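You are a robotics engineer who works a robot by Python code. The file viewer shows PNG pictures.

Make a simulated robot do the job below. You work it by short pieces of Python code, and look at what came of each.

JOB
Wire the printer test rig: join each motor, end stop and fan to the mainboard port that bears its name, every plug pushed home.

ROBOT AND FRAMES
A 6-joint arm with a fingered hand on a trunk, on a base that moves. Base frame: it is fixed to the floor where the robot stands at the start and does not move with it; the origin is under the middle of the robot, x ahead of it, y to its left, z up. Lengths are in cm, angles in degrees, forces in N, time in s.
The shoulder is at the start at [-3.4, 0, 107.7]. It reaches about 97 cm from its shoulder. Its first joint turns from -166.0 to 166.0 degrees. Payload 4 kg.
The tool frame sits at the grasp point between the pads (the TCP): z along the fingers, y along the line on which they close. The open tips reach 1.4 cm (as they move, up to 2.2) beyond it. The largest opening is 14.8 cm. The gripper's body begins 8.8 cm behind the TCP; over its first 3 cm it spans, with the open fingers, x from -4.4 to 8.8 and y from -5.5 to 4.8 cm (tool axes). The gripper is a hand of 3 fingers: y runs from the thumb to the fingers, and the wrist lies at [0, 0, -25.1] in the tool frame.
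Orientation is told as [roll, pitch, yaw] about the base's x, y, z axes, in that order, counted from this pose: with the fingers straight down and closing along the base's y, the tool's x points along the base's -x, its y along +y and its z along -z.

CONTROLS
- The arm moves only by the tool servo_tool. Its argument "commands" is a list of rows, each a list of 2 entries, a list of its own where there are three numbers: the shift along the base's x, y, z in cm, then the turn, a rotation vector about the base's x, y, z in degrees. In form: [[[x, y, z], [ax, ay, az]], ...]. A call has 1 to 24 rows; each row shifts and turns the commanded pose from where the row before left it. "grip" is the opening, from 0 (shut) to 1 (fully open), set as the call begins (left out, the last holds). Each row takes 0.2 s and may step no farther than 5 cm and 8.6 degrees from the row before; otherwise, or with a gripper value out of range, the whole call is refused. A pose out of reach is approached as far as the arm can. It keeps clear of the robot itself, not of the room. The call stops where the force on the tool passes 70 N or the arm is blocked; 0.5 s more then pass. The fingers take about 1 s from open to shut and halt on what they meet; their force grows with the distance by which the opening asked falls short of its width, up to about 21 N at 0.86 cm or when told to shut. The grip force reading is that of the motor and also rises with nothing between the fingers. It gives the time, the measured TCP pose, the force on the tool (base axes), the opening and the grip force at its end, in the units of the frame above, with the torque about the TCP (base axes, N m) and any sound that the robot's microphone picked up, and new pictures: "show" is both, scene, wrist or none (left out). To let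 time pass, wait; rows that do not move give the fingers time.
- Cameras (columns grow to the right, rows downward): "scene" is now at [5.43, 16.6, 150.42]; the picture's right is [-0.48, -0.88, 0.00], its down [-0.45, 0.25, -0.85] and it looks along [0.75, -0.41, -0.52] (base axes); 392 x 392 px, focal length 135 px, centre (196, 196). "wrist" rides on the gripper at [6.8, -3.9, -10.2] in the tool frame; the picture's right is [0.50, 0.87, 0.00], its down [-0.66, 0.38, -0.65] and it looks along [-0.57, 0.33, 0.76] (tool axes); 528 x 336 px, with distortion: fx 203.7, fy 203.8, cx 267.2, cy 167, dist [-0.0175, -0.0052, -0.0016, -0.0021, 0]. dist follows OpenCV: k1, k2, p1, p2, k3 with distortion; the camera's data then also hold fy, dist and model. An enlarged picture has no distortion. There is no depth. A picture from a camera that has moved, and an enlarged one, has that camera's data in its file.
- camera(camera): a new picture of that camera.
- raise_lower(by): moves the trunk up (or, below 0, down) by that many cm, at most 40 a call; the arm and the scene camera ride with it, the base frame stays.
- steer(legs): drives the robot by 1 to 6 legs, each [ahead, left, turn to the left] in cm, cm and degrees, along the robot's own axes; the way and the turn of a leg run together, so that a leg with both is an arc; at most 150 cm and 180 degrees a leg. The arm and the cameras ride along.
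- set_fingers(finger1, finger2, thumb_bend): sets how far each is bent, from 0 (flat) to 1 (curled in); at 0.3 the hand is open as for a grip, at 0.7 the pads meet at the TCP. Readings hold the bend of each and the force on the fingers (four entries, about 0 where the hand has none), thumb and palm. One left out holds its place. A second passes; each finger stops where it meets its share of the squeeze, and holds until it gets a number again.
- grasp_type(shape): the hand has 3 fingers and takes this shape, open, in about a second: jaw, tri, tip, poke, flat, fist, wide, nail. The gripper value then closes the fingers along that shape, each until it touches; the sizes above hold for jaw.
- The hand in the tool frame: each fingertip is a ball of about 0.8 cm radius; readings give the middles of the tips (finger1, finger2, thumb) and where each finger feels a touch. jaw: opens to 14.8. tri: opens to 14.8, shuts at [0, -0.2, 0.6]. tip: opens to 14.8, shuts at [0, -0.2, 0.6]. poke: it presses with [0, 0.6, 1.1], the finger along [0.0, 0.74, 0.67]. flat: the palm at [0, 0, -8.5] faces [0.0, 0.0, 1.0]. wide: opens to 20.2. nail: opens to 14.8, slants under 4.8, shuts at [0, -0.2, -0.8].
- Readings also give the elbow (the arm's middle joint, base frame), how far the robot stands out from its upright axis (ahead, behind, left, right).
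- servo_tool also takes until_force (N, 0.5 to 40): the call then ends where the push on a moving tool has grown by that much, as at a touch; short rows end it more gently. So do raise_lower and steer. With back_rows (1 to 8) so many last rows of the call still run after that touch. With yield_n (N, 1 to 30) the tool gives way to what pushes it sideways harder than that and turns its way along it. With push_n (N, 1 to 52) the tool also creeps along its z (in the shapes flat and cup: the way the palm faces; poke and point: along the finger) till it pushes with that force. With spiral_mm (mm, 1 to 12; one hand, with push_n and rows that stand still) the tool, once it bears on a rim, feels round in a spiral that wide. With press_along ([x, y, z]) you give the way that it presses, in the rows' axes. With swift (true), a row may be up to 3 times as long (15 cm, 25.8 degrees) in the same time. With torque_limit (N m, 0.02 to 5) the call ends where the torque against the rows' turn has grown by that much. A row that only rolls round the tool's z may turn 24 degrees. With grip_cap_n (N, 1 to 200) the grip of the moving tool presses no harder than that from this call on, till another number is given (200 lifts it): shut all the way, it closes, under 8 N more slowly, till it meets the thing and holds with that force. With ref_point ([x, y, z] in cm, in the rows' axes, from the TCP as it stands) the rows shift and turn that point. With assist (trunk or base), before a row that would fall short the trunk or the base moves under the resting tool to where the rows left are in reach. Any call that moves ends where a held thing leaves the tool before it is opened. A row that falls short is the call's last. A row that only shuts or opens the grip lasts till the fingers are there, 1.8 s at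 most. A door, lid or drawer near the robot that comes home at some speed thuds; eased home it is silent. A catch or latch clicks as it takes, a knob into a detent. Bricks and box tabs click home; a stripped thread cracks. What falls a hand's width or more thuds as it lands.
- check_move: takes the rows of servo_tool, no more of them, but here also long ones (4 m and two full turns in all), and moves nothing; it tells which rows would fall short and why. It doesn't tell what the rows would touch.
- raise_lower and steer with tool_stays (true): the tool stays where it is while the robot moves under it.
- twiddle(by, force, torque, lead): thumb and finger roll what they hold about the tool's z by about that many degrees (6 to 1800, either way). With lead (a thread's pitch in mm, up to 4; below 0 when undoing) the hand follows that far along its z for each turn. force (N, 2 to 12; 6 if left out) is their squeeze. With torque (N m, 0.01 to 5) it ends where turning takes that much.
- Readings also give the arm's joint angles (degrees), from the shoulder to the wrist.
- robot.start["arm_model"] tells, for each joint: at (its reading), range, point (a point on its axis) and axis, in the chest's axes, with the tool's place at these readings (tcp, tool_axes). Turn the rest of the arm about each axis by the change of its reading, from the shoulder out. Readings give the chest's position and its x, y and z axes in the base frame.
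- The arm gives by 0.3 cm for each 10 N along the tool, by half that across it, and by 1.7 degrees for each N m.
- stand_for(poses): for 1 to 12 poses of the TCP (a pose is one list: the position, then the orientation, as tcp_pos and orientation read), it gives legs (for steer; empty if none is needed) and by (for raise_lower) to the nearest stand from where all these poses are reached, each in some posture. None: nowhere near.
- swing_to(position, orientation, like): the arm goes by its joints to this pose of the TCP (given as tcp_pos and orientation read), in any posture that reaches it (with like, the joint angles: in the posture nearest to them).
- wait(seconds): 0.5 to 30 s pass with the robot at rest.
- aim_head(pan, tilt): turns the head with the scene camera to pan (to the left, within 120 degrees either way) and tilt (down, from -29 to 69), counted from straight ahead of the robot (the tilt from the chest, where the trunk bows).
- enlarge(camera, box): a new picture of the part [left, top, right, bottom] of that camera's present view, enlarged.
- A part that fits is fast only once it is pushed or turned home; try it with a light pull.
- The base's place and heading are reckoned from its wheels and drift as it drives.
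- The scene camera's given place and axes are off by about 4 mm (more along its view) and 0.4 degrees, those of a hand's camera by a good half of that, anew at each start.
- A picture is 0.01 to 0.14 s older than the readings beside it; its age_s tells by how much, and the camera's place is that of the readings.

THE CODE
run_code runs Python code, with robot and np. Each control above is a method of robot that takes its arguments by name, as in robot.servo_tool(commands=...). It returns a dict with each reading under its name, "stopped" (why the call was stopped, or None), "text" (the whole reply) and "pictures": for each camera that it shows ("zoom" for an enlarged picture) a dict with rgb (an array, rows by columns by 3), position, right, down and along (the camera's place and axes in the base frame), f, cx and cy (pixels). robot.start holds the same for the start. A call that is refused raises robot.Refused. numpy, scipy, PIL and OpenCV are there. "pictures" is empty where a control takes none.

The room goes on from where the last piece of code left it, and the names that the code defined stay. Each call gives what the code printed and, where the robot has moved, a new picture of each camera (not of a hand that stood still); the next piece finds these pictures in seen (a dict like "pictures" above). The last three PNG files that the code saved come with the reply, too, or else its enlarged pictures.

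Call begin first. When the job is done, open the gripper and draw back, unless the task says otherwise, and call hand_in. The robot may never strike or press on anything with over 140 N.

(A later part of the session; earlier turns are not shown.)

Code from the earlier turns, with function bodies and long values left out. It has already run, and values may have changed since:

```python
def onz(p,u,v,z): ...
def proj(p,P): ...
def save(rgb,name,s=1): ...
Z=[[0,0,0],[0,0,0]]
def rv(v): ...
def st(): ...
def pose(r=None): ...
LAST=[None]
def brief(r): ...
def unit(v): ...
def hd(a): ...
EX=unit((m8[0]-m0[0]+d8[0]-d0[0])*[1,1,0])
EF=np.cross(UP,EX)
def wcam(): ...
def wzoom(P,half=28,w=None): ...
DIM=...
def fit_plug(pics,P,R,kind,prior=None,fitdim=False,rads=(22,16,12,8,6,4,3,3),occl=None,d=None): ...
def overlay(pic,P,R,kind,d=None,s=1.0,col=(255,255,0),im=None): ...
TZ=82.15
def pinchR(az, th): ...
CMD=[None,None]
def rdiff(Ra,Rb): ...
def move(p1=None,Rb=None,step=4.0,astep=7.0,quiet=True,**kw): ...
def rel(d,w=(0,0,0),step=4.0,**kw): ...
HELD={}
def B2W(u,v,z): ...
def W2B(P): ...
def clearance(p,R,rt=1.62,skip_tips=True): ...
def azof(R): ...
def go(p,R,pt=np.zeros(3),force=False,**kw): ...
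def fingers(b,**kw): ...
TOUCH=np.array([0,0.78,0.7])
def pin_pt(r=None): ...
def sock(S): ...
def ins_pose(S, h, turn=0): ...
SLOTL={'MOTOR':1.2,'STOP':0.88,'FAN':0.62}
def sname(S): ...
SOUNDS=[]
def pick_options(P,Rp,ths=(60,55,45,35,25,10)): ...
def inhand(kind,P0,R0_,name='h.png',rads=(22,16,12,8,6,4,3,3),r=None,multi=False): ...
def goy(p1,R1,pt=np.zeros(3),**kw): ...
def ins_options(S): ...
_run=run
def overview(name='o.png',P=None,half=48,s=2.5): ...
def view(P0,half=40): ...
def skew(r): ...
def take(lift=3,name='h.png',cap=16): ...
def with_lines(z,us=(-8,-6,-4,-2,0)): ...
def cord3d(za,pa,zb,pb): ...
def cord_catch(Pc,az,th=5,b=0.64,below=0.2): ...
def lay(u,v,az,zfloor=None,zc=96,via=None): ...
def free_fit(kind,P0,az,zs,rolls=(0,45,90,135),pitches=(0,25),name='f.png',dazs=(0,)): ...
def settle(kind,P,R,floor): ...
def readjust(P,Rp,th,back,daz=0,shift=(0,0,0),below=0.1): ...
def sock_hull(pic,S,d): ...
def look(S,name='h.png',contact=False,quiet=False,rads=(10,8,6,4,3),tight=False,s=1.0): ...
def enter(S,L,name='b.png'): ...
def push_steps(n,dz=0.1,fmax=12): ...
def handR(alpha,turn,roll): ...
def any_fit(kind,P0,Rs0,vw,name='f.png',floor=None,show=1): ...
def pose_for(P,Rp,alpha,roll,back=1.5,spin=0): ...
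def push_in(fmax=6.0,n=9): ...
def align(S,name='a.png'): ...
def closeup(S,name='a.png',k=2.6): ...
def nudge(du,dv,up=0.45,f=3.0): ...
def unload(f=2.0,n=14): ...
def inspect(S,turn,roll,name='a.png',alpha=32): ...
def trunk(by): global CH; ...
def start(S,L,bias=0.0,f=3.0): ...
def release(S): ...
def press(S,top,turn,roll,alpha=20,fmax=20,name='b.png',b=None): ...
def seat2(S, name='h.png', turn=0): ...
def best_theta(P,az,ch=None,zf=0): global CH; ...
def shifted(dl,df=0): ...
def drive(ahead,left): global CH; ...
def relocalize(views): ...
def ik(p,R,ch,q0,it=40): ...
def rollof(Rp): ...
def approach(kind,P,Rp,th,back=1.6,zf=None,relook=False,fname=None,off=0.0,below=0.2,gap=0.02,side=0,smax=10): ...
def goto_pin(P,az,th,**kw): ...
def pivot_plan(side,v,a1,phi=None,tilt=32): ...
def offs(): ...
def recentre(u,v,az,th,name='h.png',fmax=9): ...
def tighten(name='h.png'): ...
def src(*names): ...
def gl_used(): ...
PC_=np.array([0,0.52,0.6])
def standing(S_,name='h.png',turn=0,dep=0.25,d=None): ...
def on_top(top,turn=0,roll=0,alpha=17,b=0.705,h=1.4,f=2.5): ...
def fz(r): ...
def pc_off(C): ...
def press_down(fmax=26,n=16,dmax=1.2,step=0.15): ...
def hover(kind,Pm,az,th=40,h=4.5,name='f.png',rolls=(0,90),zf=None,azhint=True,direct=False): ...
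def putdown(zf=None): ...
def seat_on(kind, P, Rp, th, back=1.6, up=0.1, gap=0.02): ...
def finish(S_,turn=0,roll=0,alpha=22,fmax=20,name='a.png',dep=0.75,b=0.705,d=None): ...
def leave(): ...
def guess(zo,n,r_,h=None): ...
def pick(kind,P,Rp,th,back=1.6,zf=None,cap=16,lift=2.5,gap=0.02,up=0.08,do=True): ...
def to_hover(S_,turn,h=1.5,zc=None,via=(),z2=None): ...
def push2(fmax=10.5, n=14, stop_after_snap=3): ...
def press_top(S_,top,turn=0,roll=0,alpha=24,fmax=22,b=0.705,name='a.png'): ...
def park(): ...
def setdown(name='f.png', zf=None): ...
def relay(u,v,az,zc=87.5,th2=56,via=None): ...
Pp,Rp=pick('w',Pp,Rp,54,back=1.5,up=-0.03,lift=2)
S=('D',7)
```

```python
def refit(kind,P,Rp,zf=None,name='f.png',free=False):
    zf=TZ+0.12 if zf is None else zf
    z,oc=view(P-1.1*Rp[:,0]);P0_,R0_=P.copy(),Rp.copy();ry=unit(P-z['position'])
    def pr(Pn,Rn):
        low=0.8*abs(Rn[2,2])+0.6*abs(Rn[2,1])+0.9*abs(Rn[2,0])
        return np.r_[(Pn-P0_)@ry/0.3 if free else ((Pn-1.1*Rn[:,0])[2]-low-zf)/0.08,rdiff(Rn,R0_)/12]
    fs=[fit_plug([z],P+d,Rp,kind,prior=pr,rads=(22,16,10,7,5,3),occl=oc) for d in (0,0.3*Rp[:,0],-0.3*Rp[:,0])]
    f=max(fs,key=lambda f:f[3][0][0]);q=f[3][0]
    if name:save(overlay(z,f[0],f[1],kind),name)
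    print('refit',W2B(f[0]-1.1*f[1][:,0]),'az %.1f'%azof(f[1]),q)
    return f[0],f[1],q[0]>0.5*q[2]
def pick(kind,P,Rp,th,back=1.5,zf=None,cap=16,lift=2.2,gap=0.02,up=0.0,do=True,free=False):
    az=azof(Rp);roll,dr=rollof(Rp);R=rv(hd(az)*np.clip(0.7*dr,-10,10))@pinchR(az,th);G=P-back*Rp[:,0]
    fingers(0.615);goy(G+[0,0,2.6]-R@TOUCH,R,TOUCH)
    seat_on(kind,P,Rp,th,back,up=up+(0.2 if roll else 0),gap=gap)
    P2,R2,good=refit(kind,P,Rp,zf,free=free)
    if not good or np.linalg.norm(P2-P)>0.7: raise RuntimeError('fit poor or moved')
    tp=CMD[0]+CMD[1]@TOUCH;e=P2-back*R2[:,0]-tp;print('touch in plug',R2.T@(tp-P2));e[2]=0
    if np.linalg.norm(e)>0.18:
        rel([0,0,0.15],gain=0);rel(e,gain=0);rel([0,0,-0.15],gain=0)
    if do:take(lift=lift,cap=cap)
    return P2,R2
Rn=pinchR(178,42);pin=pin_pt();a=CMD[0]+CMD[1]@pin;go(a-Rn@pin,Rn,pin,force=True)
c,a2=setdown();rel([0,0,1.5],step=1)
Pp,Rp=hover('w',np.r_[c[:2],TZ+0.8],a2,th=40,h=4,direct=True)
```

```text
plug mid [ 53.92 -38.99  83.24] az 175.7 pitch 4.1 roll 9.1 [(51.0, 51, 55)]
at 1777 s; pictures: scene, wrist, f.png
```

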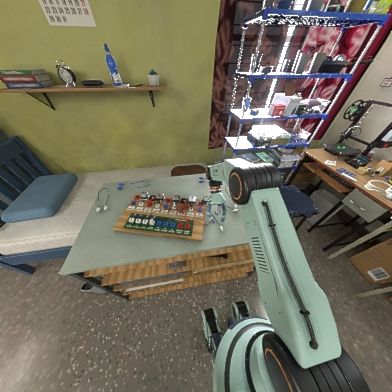

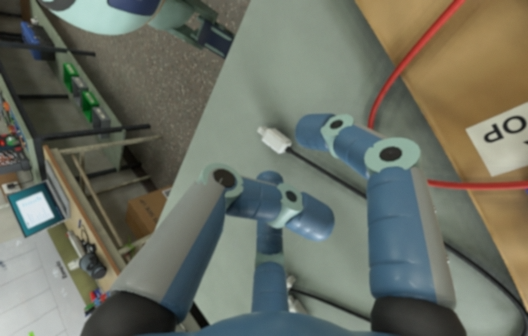

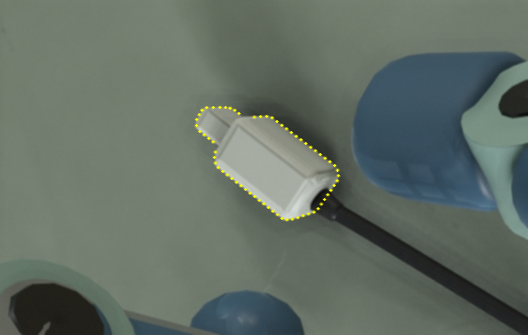

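```python
Pp,Rp=pick('w',Pp,Rp,54,back=1.5,up=-0.05,lift=2)
tighten()
ins_options(S)
```

```text
touch in plug [-1.61  0.01  0.17] z 83.37 [[1.75, 1.02, 0.59], [-1.79, 1.1, 0.65]]
refit [33.49  2.71 83.22] az 176.3 (49.0, 49, 72)
touch in plug [-1.45 -0.    0.05]
b 0.671 [[1.18, 0.28, 0.43], [-1.16, 0.36, 0.49]] [6.0, 5.9]
in hand alpha 43.4 off [-0.  -2.2  0. ] pinch in plug [-1.57  0.1   0.18] [(50.0, 58, 99)] N [6.0, 6.0]
skew (-0.08, -0.06)
1793.1 skew (-0.01, 0.06) [[1.14, 0.15, 0.48], [-1.14, 0.16, 0.42]] [8.6, 8.6] [0.69, 0.69]
in hand alpha 45.0 off [-0.  -2.2 -0.5] pinch in plug [-1.53  0.1   0.14] [(49.0, 58, 99)] N [8.6, 8.5]
0 (array([ -22.,   29.,  113., -110.,   30.,  141.]), 31) (1.2, 5.28) thumb side [-0.  -0.7]
180 None (-0.99, 5.28) thumb side [0.  0.7]
at 1794 s; pictures: scene, wrist, f.png, h.png
```

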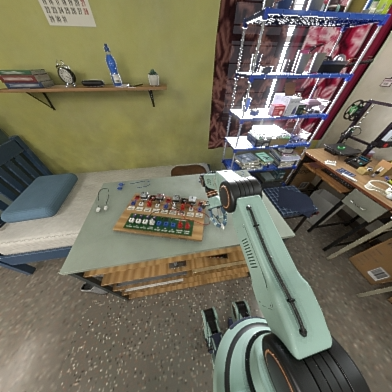

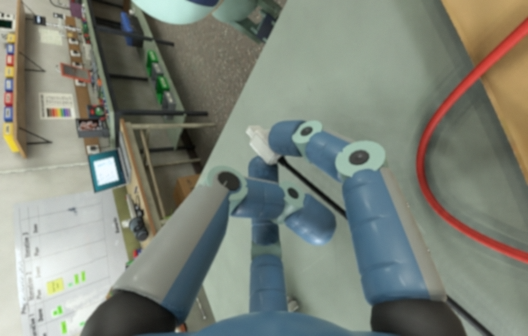

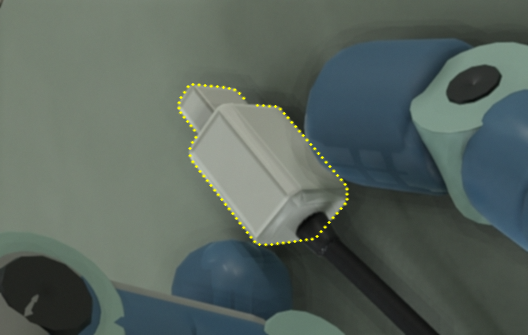

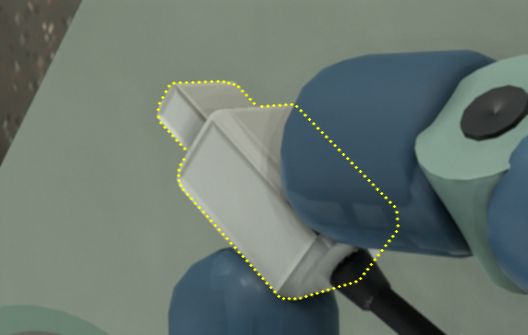

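```python
r=to_hover(S,0,h=5.0,zc=97)
v2=wcam();zw=wzoom(sock(S)+[0,0,1.5],70,v2);save(zw['rgb'],'a.png',1.6)
```

```text
in hand alpha 44.3 off [ 0.1 -0.  -3.6] pinch in plug [-1.62 -0.02  0.3 ] [(25.0, 47, 99)] N [8.6, 8.6]
at 1806 s; pictures: scene, wrist, a.png
```

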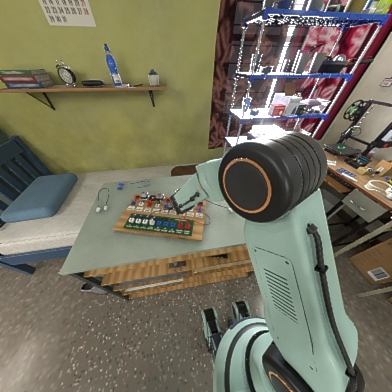

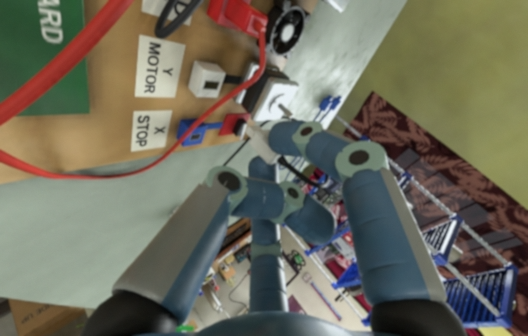

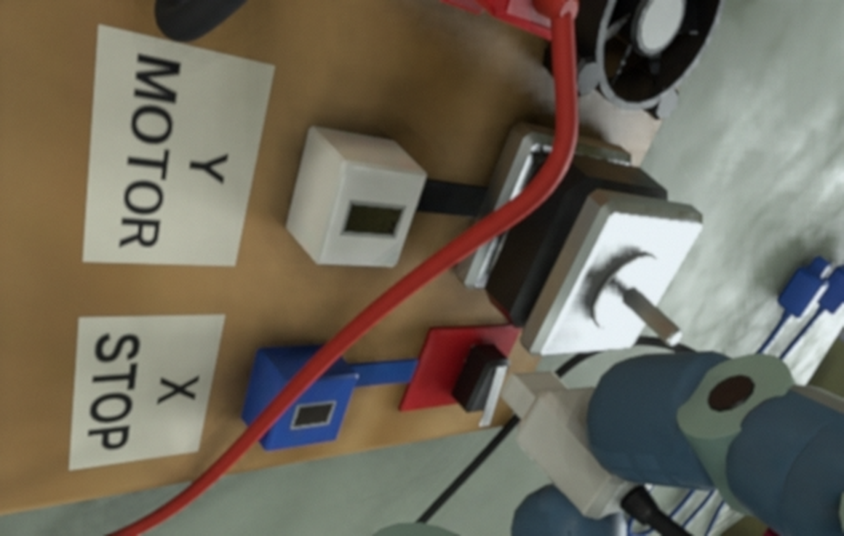

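```python
p_,R_=ins_pose(S,1.2,0);print(clearance(p_+1.4*EF,R_,1.4))
go(p_+1.4*EF+[0,0,3.8],R_,step=1,force=True)
r=go(p_+1.4*EF,R_,step=0.7,until_force=3,force=True);brief(r)
save(wzoom(sock(S)+[0,0,1.5],60)['rgb'],'b.png')
r=go(p_,R_,step=0.5,until_force=3,force=True);brief(r)
inhand('w',HELD['P'],HELD['R'],'h.png',multi=True)
L=look(S,'a.png',s=1.4)
```

```text
(1.7, 7.12)
tcp [71.69, -27.99, 89.23] o [44.5, 2.5, -120.4] F [0.4, 0.1, 0.0] w 3.84 gf 8.7 J [-22.6, 28.6, 0.0, 109.6, -99.5, 30.5, 133.0] stop None
tcp [70.48, -27.34, 89.06] o [44.6, 2.5, -120.5] F [-0.2, -0.2, -0.7] w 3.84 gf 8.7 J [-23.6, 27.7, 0.0, 111.9, -100.8, 31.4, 135.5] stop None
in hand alpha 47.1 off [ 0.  -0.3 -1.8] pinch in plug [-1.6   0.02  0.26] [(34.0, 48, 100)] N [8.6, 8.5]
tip-slot [0.12 0.17 1.18] rot [-2.5  1.  -1. ] alpha 47.1 plug (27.0, 38, 79) slots [(36, 36), (14, 19)] init 0.95 shift [-0.15  0.24 -0.15]
at 1810 s; pictures: scene, wrist, b.png, h.png, a.png
```

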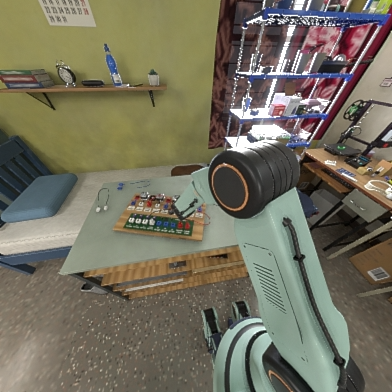

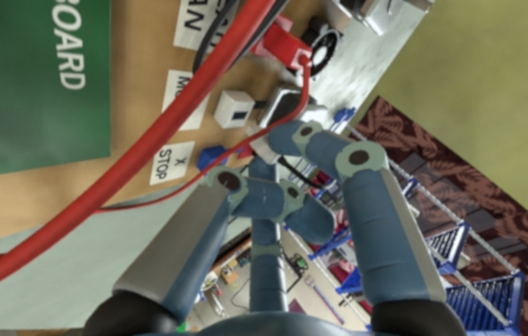

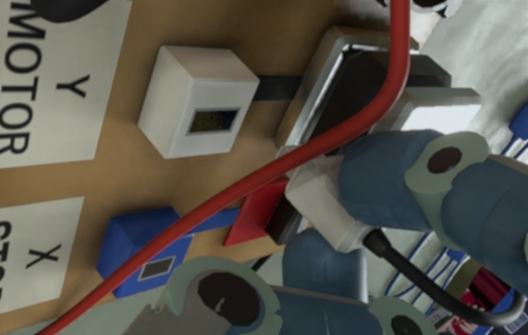

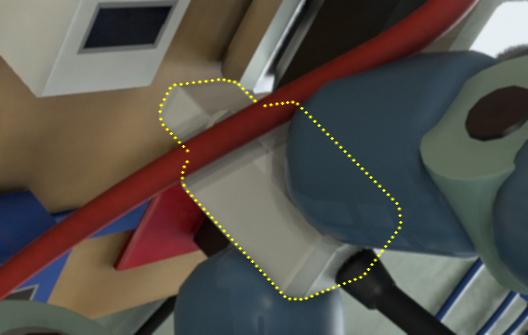

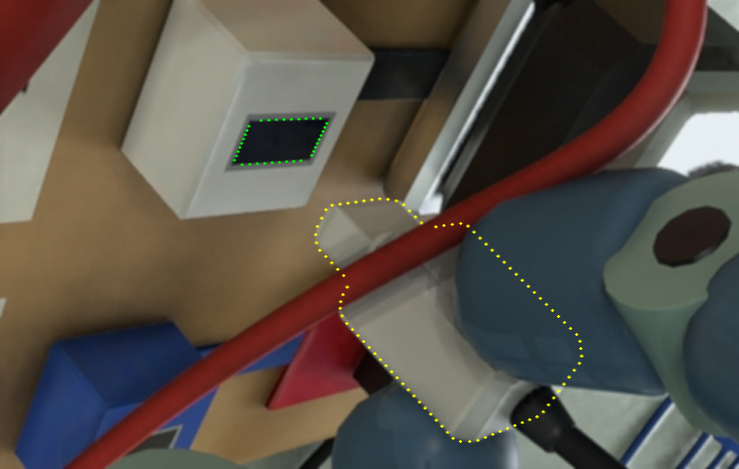

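```python
L=align(S,'a.png');print(skew(LAST[0]))
```

```text
tip-slot [0.12 0.18 1.17] rot [-2.5  1.1 -1. ] alpha 47.1 plug (27.0, 37, 79) slots [(36, 36), (11, 16)] init 0.94 shift [-0.15  0.25 -0.14]
tip-slot [ 0.01 -0.18  0.91] rot [-0.8 -0.6 -0.1] alpha 47.6 plug (25.0, 28, 79) slots [(6, 10), (0, 0)] init 0.42 shift [-0.11  0.19 -0.35]
tip-slot [-0.08 -0.02  0.46] rot [-0.2 -0.1 -0.2] alpha 47.6 plug (16.0, 17, 79) slots [(23, 29), (0, 0)] init 0.74 shift [-0.21  0.06 -0.14]
(-0.01, 0.06)
at 1814 s; pictures: scene, wrist, a.png
```

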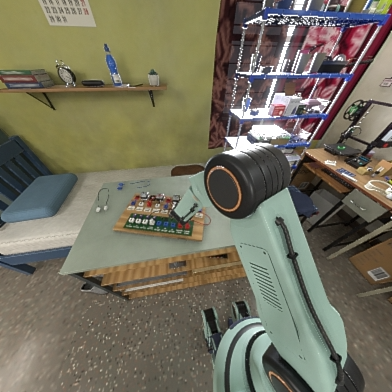

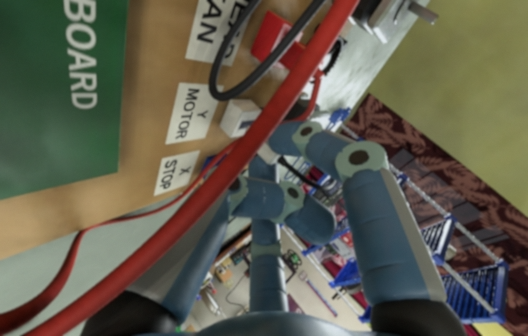

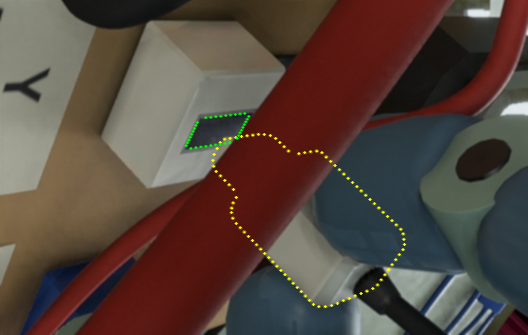

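```python
r=rel([0,0,-0.35]-0.08*EF,gain=0,until_force=2);brief(r)
z=closeup(S)
```

```text
tcp [70.35, -27.18, 87.93] o [47.3, 2.2, -119.7] F [0.2, 0.0, 0.1] w 3.87 gf 8.2 J [-24.4, 29.6, 0.0, 113.6, -109.0, 34.5, 143.7] stop None
at 1814 s; pictures: scene, wrist, a.png
```

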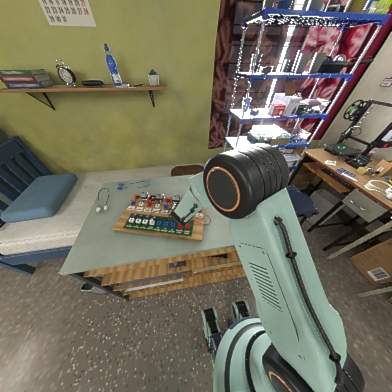

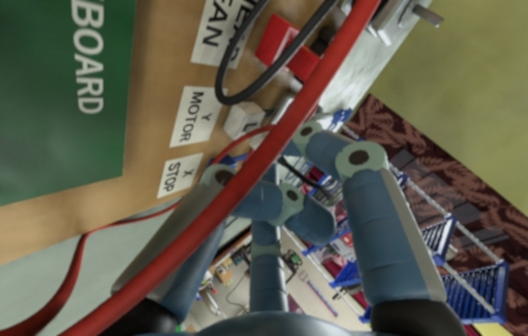

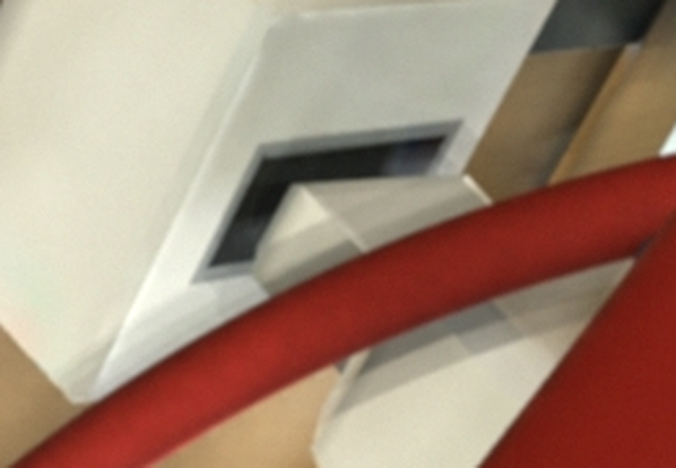

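```python
def cu2z(z,pts,S_=None,k=2.6):
    S_=S if S_ is None else S_
    u,v=proj(z,sock(S_)+HELD.get('d',0)+[0,0,0.2]);u=int(np.clip(u,130,398));v=int(np.clip(v,90,245))
    return np.array(pts,float)/k+[u-130,v-90]
def corners(z,pts,h):
    X=np.array([onz(z,u,v,h) for u,v in cu2z(z,pts)]);return W2B(X)[:,:2]
zs=sock(S)[2]
Cs_=corners(z,[(265,160),(445,135),(208,266)],zs);print(Cs_)
for hh in (0,0.1,0.2,0.3):
    Ct=corners(z,[(297,183),(468,177),(252,270)],zs+hh);print(hh,(Ct-Cs_).round(2).tolist(),'len',np.linalg.norm(Ct[1]-Ct[0]).round(2),np.linalg.norm(Ct[2]-Ct[0]).round(2))
ang=lambda d:np.degrees(np.arctan2(d[1],d[0]))
print(ang(Cs_[1]-Cs_[0]),ang(Ct[1]-Ct[0]),ang(Cs_[2]-Cs_[0]),ang(Ct[2]-Ct[0]),DIM['w'],SLOTL)
p,R=pose(st());print('tip height by hand',(p+R@(HELD['P']+0.8*HELD['R'][:,0])-sock(S)))
```

```text
[[15.18 11.59]
 [15.17 12.76]
 [15.75 11.56]]
0 [[0.16, 0.29], [0.28, 0.36], [0.07, 0.32]] len 1.24 0.48
0.1 [[0.06, 0.14], [0.18, 0.18], [-0.04, 0.16]] len 1.22 0.47
0.2 [[-0.04, -0.01], [0.08, 0.01], [-0.14, 0.01]] len 1.21 0.47
0.3 [[-0.14, -0.17], [-0.02, -0.16], [-0.25, -0.14]] len 1.19 0.46
90.40634173489802 84.75403753655235 -2.5676680512095427 -0.36851088813600874 [2.22 1.21 1.6  0.17 0.8  0.51 1.1 ] {'MOTOR': 1.2, 'STOP': 0.88, 'FAN': 0.62}
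tip height by hand [-0.1   0.25 -0.06]
at 1815 s; pictures: scene, wrist
```

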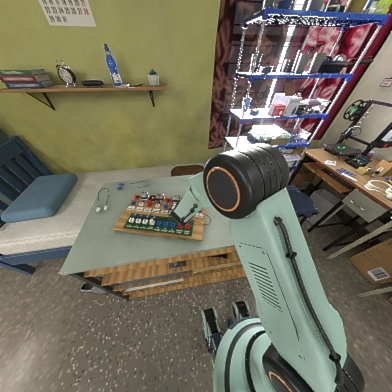

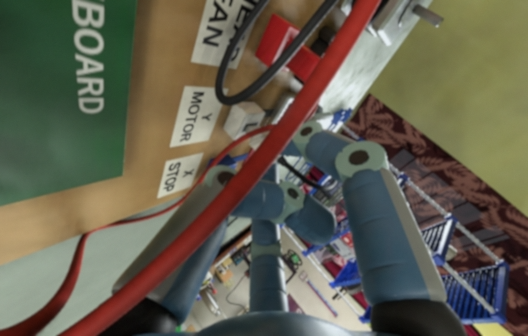

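```python
def turn_tip(w):
    tt=HELD['P']+0.8*HELD['R'][:,0];tip=CMD[0]+CMD[1]@tt;R=rv(w)@CMD[1];return move(tip-R@tt,R,step=0.5,astep=1.5,gain=0)
turn_tip(-2.5*EX+np.array([0,0,1.0]))
r=push_in(1.3,6);z=closeup(S)
```

```text
push [(87.85, 0.8), (87.7, 1.1), (87.65, 1.7)] F uv [-0.2 -0.3] skew (-0.01, 0.06) [9.2, 9.0]
at 1818 s; pictures: scene, wrist, a.png
```

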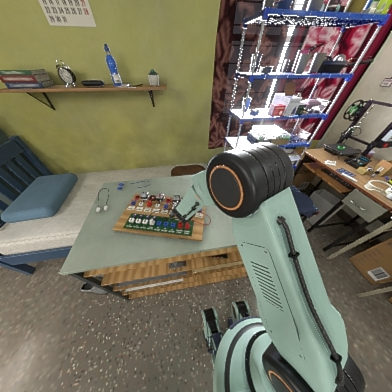

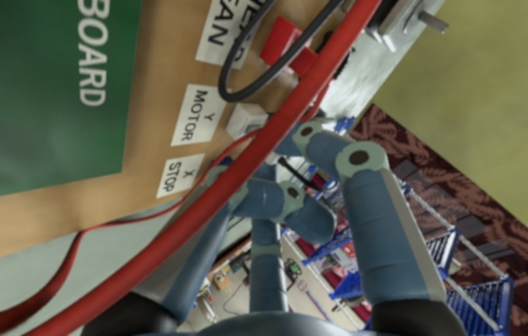

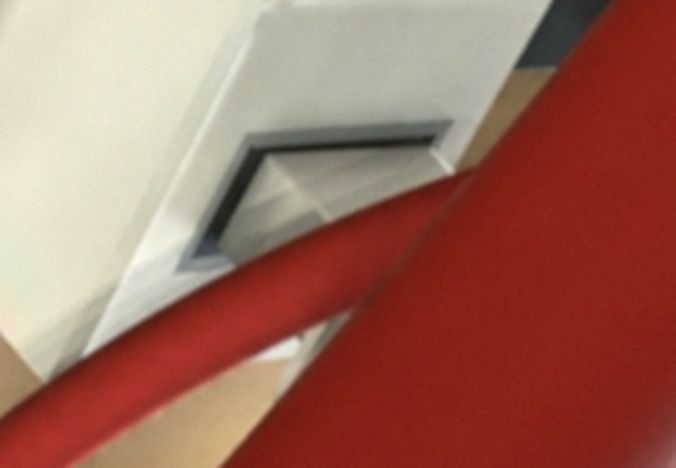

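```python
ok=push2(4.5,6);z=closeup(S)
```

```text
push [(87.59, 3.8), (87.59, 3.2), (87.7, 6.1)] F uv [ 0.2 -1.7] skew (0.03, 0.12) [10.1, 10.1] no snap
at 1821 s; pictures: scene, wrist, a.png
```

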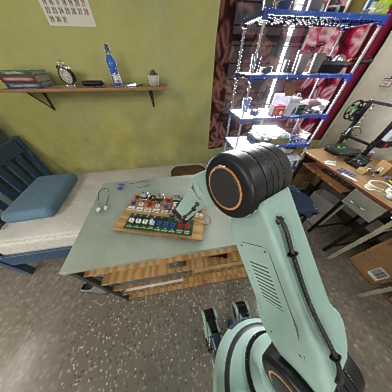

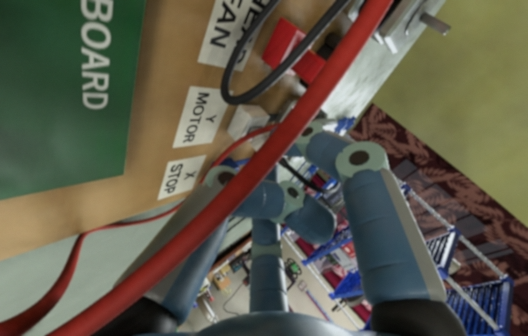

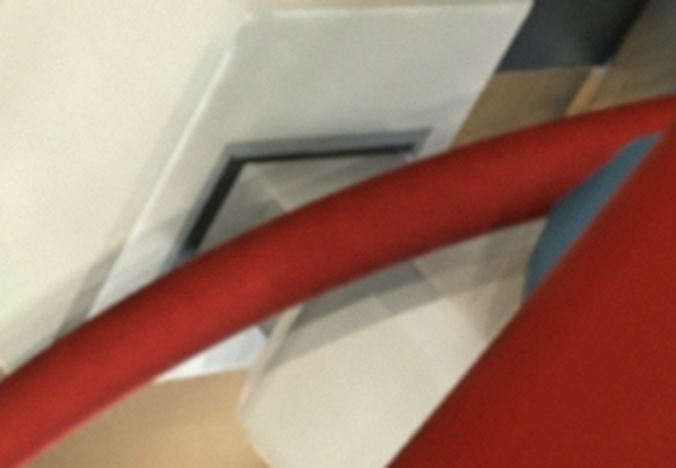

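```python
ok=push2(8.5,4);z=closeup(S)
```

```text
push [(87.68, 6.9), (87.62, 8.6)] F uv [ 0.5 -2.3] skew (0.03, 0.12) [10.7, 11.0] no snap
at 1823 s; pictures: scene, wrist, a.png
```

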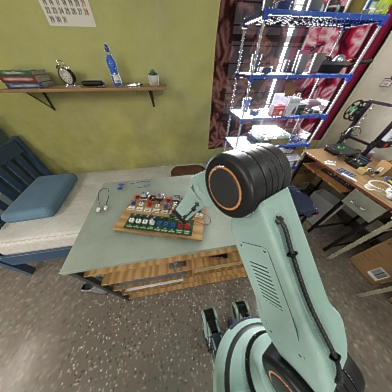

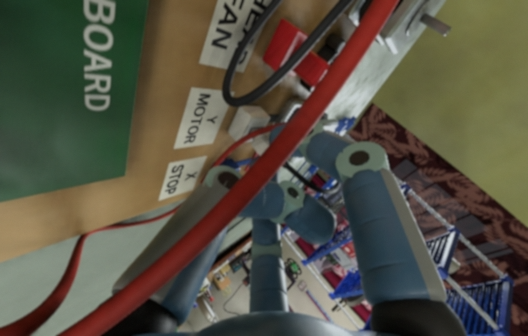

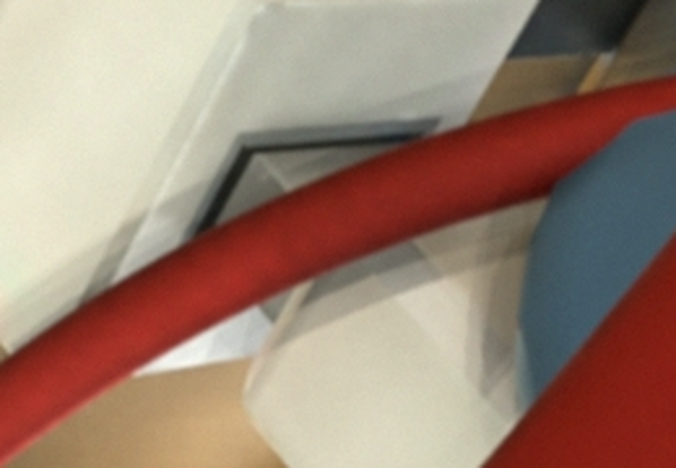

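```python
def relax(n=5,tol=0.7):
    log=[]
    for i in range(n):
        F=fz(LAST[0]);d=F*[1,1,0]
        if np.linalg.norm(d)<tol:break
        d=d*0.035;d=d*min(1,0.07/np.linalg.norm(d))
        r=_run([[list(d),[0,0,0]],Z,Z,Z],gain=0);F=fz(r);log.append(np.round([F@EX,F@EF,F[2]],1).tolist())
    print('relax',log)
st_=_run([Z,Z,Z],gain=0);relax();z=closeup(S)
```

```text
relax [[0.5, -2.0, 7.4], [0.4, -0.7, 6.0], [0.6, -0.6, 6.0], [-0.3, -0.9, 6.2], [-0.4, -0.7, 6.4]]
at 1829 s; pictures: scene, wrist, a.png
```

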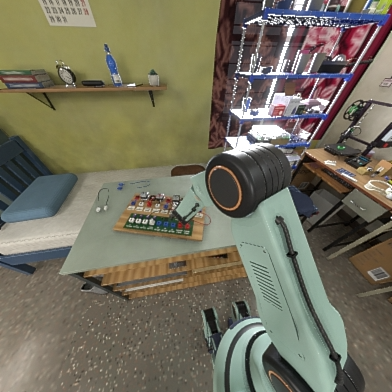

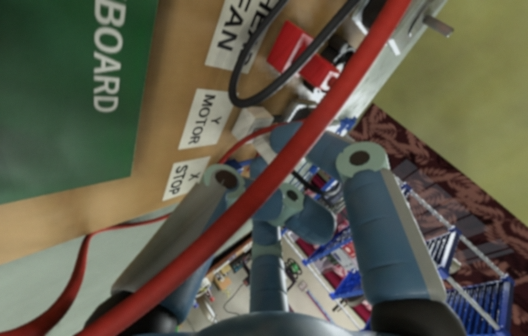

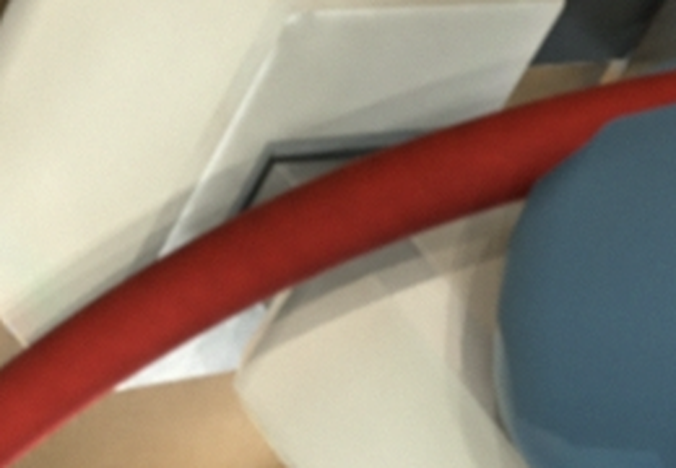

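```python
def push2(fmax=10.5,n=14,stop_after_snap=3):
    log=[];ns=len(SOUNDS);k=0;lat=np.zeros(3)
    for i in range(n):
        r=_run([[list(lat+[0,0,-0.09]),[0,0,0]],Z,Z,Z],gain=0);F=fz(r);log.append((r['tcp_pos'][2],round(float(F[2]),1),round(float(F@EF),1)))
        d=F*[1,1,0];m=np.linalg.norm(d);lat=d/m*min(0.07,0.035*m) if m>0.8 else np.zeros(3)
        if len(SOUNDS)>ns:k+=1
        if F[2]>fmax or r['stopped'] or abs(skew(r)[0])>0.45 or k>stop_after_snap or min(r['finger forces'][:2])<4:break
    print('push',log,'F uv',np.round([F@EX,F@EF],1),'skew',skew(r),r['finger forces'][:2],'snap' if k else 'no snap');return k>0
ok=push2(8.5,3,0);z=closeup(S,'b.png')
top=release(S);z=closeup(S)
```

```text
push [(87.44, 6.6, -1.0), (87.35, 7.5, -1.0), (87.35, 7.8, -1.4)] F uv [-0.  -1.4] skew (-0.14, 0.13) [10.6, 10.7] no snap
at 1837 s; pictures: scene, wrist, b.png, a.png
```

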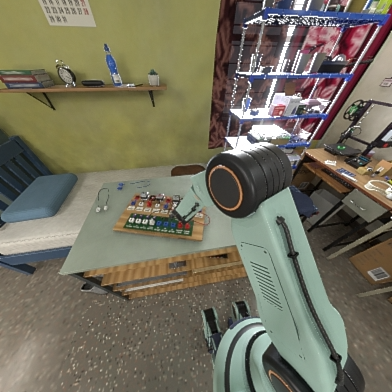

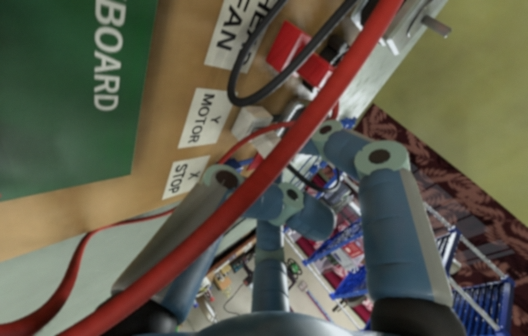

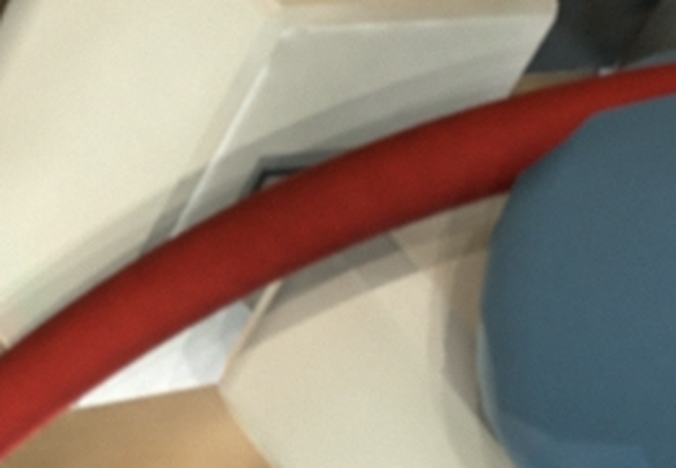

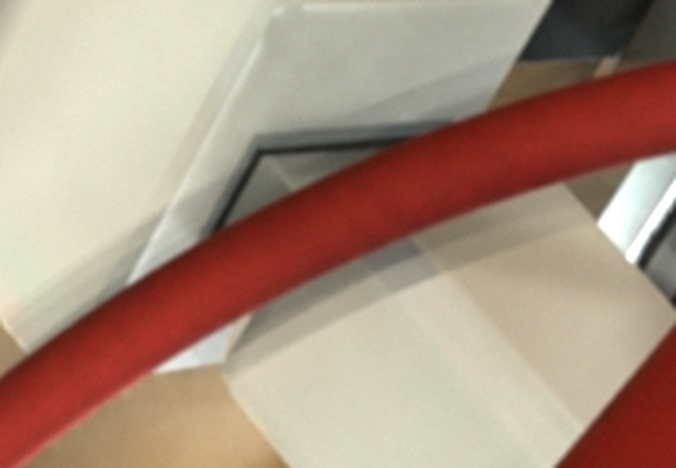

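```python
a=CMD[0]+CMD[1]@PC_
go(np.r_[a[:2],sock(S)[2]+4.6]-CMD[1]@PC_,CMD[1],PC_,step=0.5,force=True,until_force=3)
save(wzoom(sock(S)+[0,0,1.2],40)['rgb'],'a.png',1.3)
Rt=handR(24,0,0);a=CMD[0]+CMD[1]@PC_;go(a-0.8*EF+[0,0,0.6]-Rt@PC_,Rt,PC_,astep=3,force=True,until_force=3)
Pp,Rp,top,Cs=standing(S,dep=0.3,d=np.array([-0.15,0.22,-0.05]))
```

```text
depth 0.21 rot [ 5.8 -0.9  0.5] top uvz [-0.04 -0.3   2.79] [(22.0, 23, 61)]
at 1841 s; pictures: scene, wrist, a.png, h.png
```

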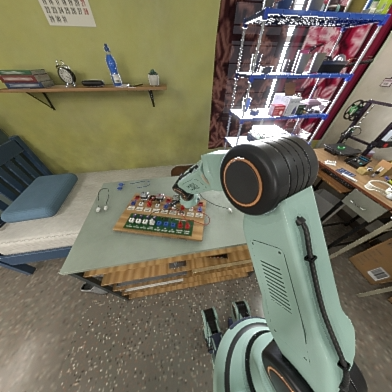

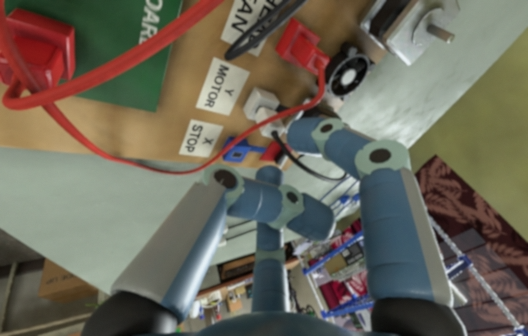

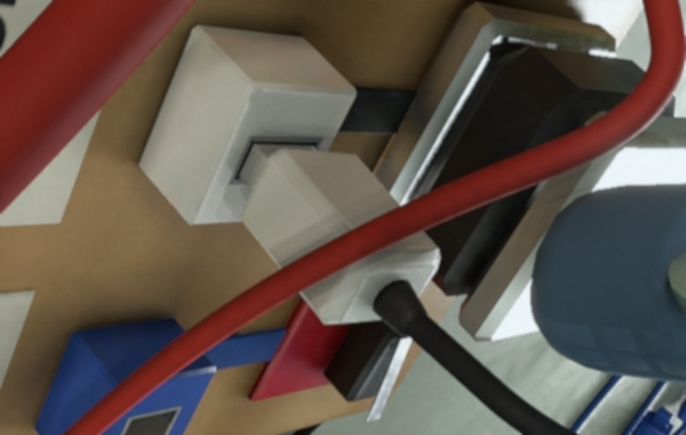

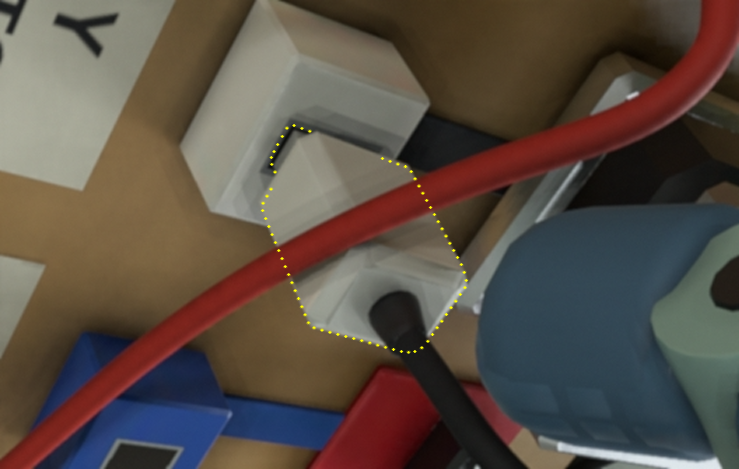

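```python
press_top(S,Cs+[0,0,2.72]-0.15*EF,alpha=22,fmax=25)
```

```text
[[0.92, 0.48, 0.62], [-0.79, 0.53, 0.73]] [0.0, 0.0]
touch True PC-top [0.12 0.1  0.98] [-0.4, -0.4, 2.8] [[0.92, 0.48, 0.62], [-0.82, 0.48, 0.56]] [0.0, 0.0]
  [ heard: snap ]
[(0.05, 3.8), (0.2, 5.3), (0.16, 6.7), (0.34, 7.4), (0.31, 10.1), (0.47, 11.5), (0.95, 8.5), (1.03, 4.7), (1.29, 6.4)] Fuv [0.8 0. ] [[1.18, -0.28, 0.31], [-0.91, 0.54, 0.59]] [0.9, 5.4]
[ 0.12  0.08 -0.31]
at 1863 s; pictures: scene, wrist, b.png, a.png
```

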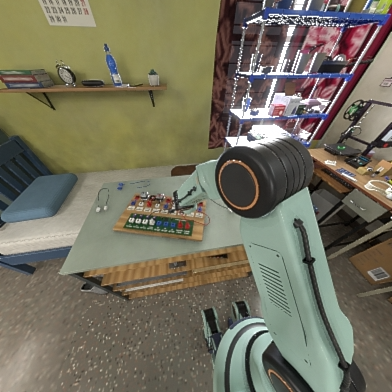

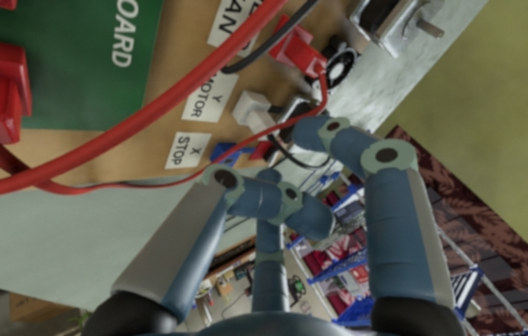

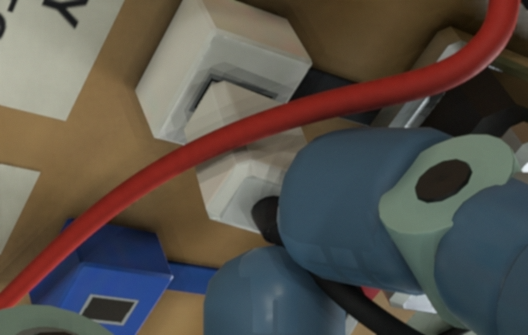

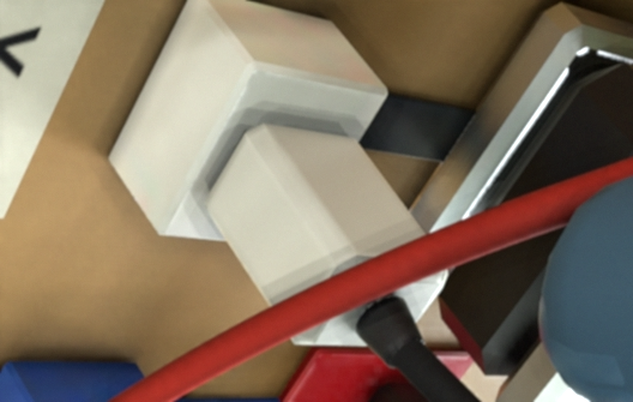

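```python
press_top(S,Cs+[0,0,2.3]-0.15*EF-0.05*EX,alpha=22,fmax=24)
```

```text
[[0.8, 0.45, 0.57], [-0.85, 0.42, 0.55]] [0.0, 0.1]
touch True PC-top [-0.03 -0.18  0.74] [0.4, 0.5, 1.2] [[0.8, 0.45, 0.57], [-0.73, 0.39, 0.56]] [0.0, 0.1]
[(0.2, 4.1), (0.23, 6.6), (0.08, 10.0), (0.08, 12.2), (0.33, 13.8), (0.17, 17.7), (0.15, 21.7), (0.26, 24.0), (0.37, 25.6)] Fuv [ 1.4 -2.9] [[0.58, 0.47, 0.5], [-1.09, 0.52, 0.53]] [14.6, 12.0]
[-0.09 -0.13  0.38]
at 1888 s; pictures: scene, wrist, b.png, a.png
```

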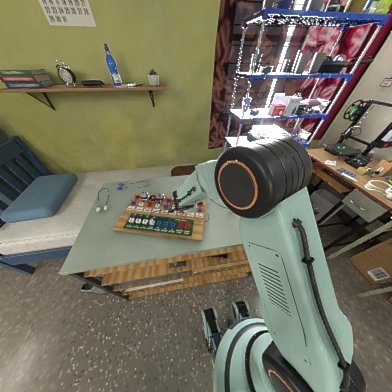

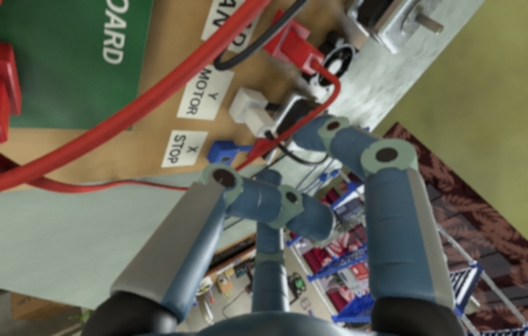

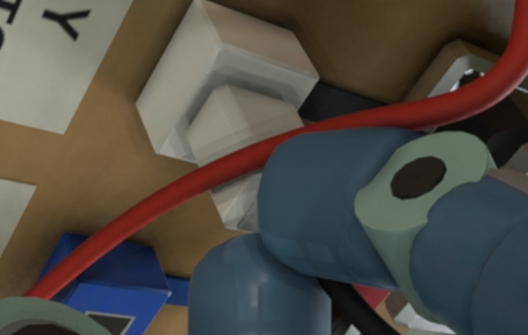

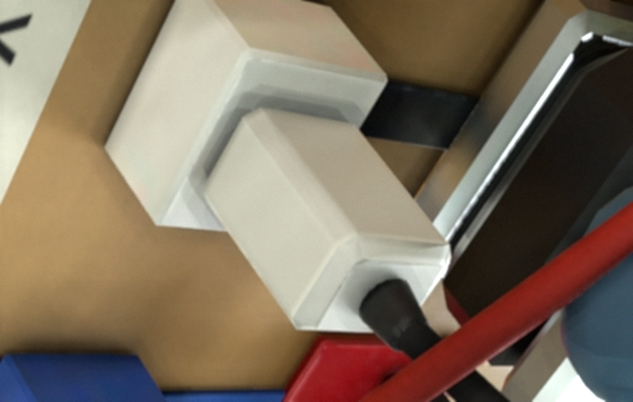

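```python
r=rel([0,0,3],step=0.6,until_force=2);brief(r);save(wcam()['rgb'],'b.png',1.3)
leave()
zo=overview('a.png',B2W(24,12,TZ),60)
```

```text
tcp [69.69, -26.86, 92.43] o [36.1, -0.1, -118.1] F [1.0, -0.1, 0.2] w 3.68 gf 0.2 J [-22.7, 22.8, 0.0, 107.8, -69.6, 27.8, 99.7] stop None
at 1897 s; pictures: scene, wrist, b.png, a.png
```

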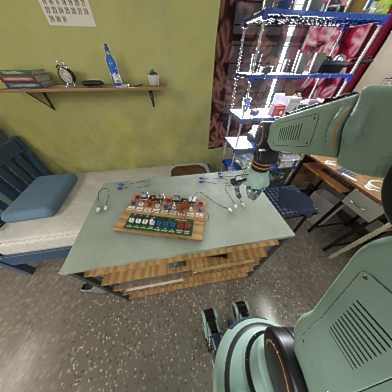

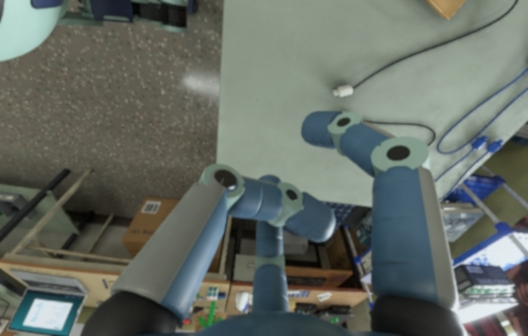

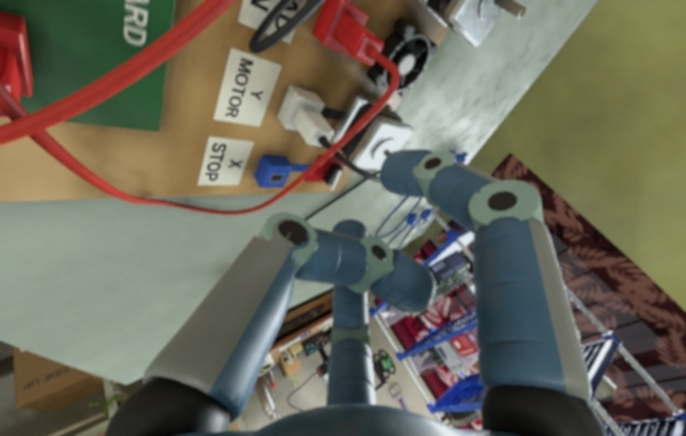

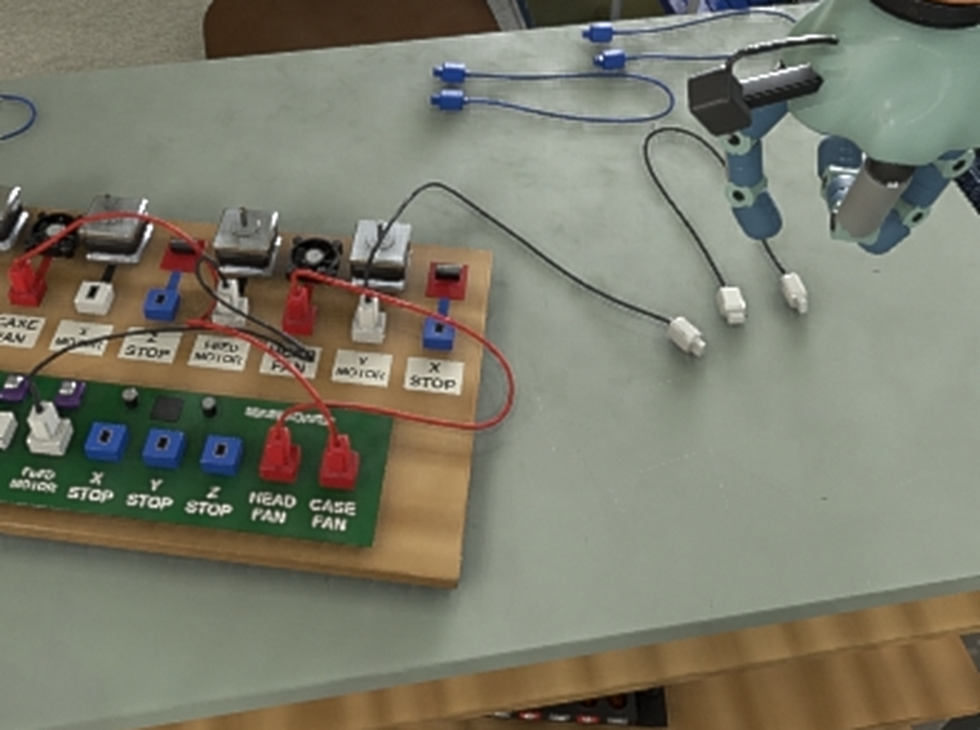

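```python
Pm,az=guess(zo,(704,352),(671,321))
Pp,Rp=hover('w',Pm,az,th=30,h=4.0)
pick_options(Pp,Rp,ths=(57,52,45,35))
```

```text
guess [ 63.77 -49.63  82.85] [38.36 16.29 82.85] -167
plug mid [ 63.48 -49.89  83.12] az -165.8 pitch -0.5 roll -2.3 [(52.0, 53, 56)]
57 None (5.65, 0.54)
52 None (6.28, 0.73)
45 None (7.29, 0.99)
35 (array([  4.,  62.,  41., -15.,  99., -26.]), 16) (8.24, 1.33)
at 1902 s; pictures: scene, wrist, f.png
```

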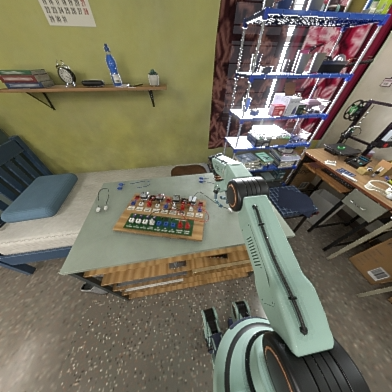

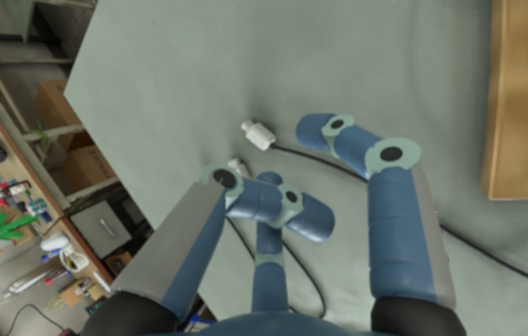

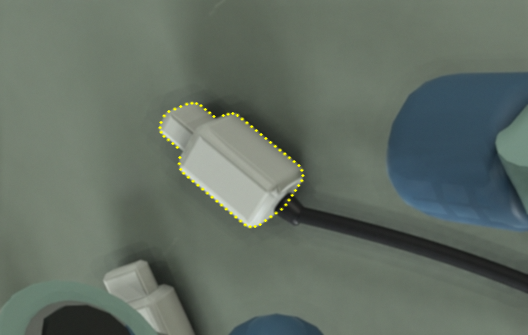

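```python
Pp,Rp=pick('w',Pp,Rp,30,back=1.3,lift=1.5)
Pp,Rp=relay(37,5,-150,zc=86)
pick_options(Pp,Rp,ths=(58,54))
```

```text
touch in plug [-1.31  0.01 -0.06] z 83.06 [[1.78, 1.13, 0.54], [-1.88, 0.92, 0.64]]
refit [38.68 16.1  83.02] az -166.4 (61.0, 61, 76)
touch in plug [-1.31  0.06  0.1 ]
b 0.670 [[1.16, 0.39, 0.39], [-1.14, 0.44, 0.55]] [6.1, 6.1]
in hand alpha 63.5 off [ 0.   0.4 -2.7] pinch in plug [-1.42  0.04  0.14] [(59.0, 70, 105)] N [6.2, 6.1]
skew (-0.05, -0.16)
plug mid [ 54.35 -42.87  83.11] az -166.8 pitch 0.6 roll -2.7 [(54.0, 56, 56)]
58 (array([ -3.,  61.,  55., -18., 109., -17.]), 6) (3.84, 0.48)
54 (array([ -3.,  58.,  60., -17., 104., -16.]), 11) (4.43, 0.63)
at 1929 s; pictures: scene, wrist, h.png, f.png
```

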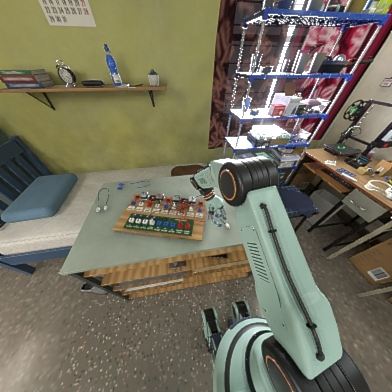

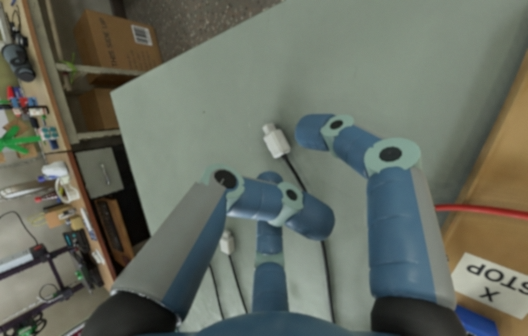

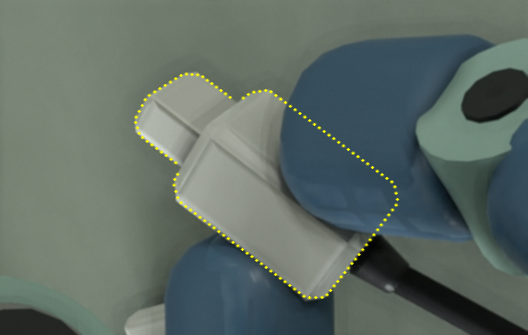

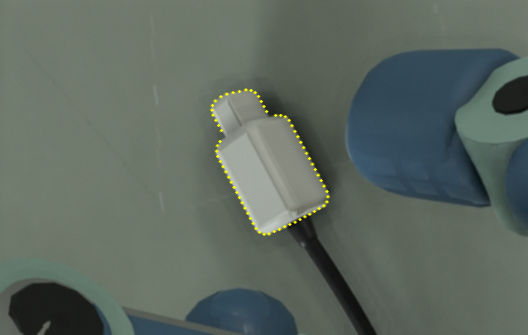

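```python
Pp,Rp=pick('w',Pp,Rp,56,back=1.5,up=-0.05,lift=2)
tighten()
S=('M',1);print(sname(S));ins_options(S)
```

```text
touch in plug [-1.54  0.15 -0.04] z 83.05 [[1.82, 0.91, 0.61], [-1.86, 1.04, 0.63]]
refit [36.58  4.87 83.06] az -166.4 (49.0, 51, 74)
touch in plug [-1.3   0.18  0.03]
b 0.670 [[1.19, 0.37, 0.49], [-1.13, 0.28, 0.5]] [5.6, 5.6]
in hand alpha 36.4 off [0.1 1.4 4. ] pinch in plug [-1.62  0.06  0.2 ] [(55.0, 56, 97)] N [5.5, 5.6]
skew (0.09, -0.01)
1946.3 skew (0.02, 0.02) [[1.22, 0.17, 0.41], [-1.13, 0.15, 0.39]] [8.5, 8.5] [0.69, 0.7]
in hand alpha 37.8 off [0.  1.1 3.3] pinch in plug [-1.63  0.06  0.17] [(55.0, 59, 100)] N [8.7, 8.6]
Y MOTOR
0 (array([-49.,  49.,  70., -56.,  54.,  97.]), 61) (1.18, 6.52) thumb side [ 0.1 -0.8]
180 None (1.18, 6.52) thumb side [-0.1  0.8]
at 1947 s; pictures: scene, wrist, f.png, h.png
```

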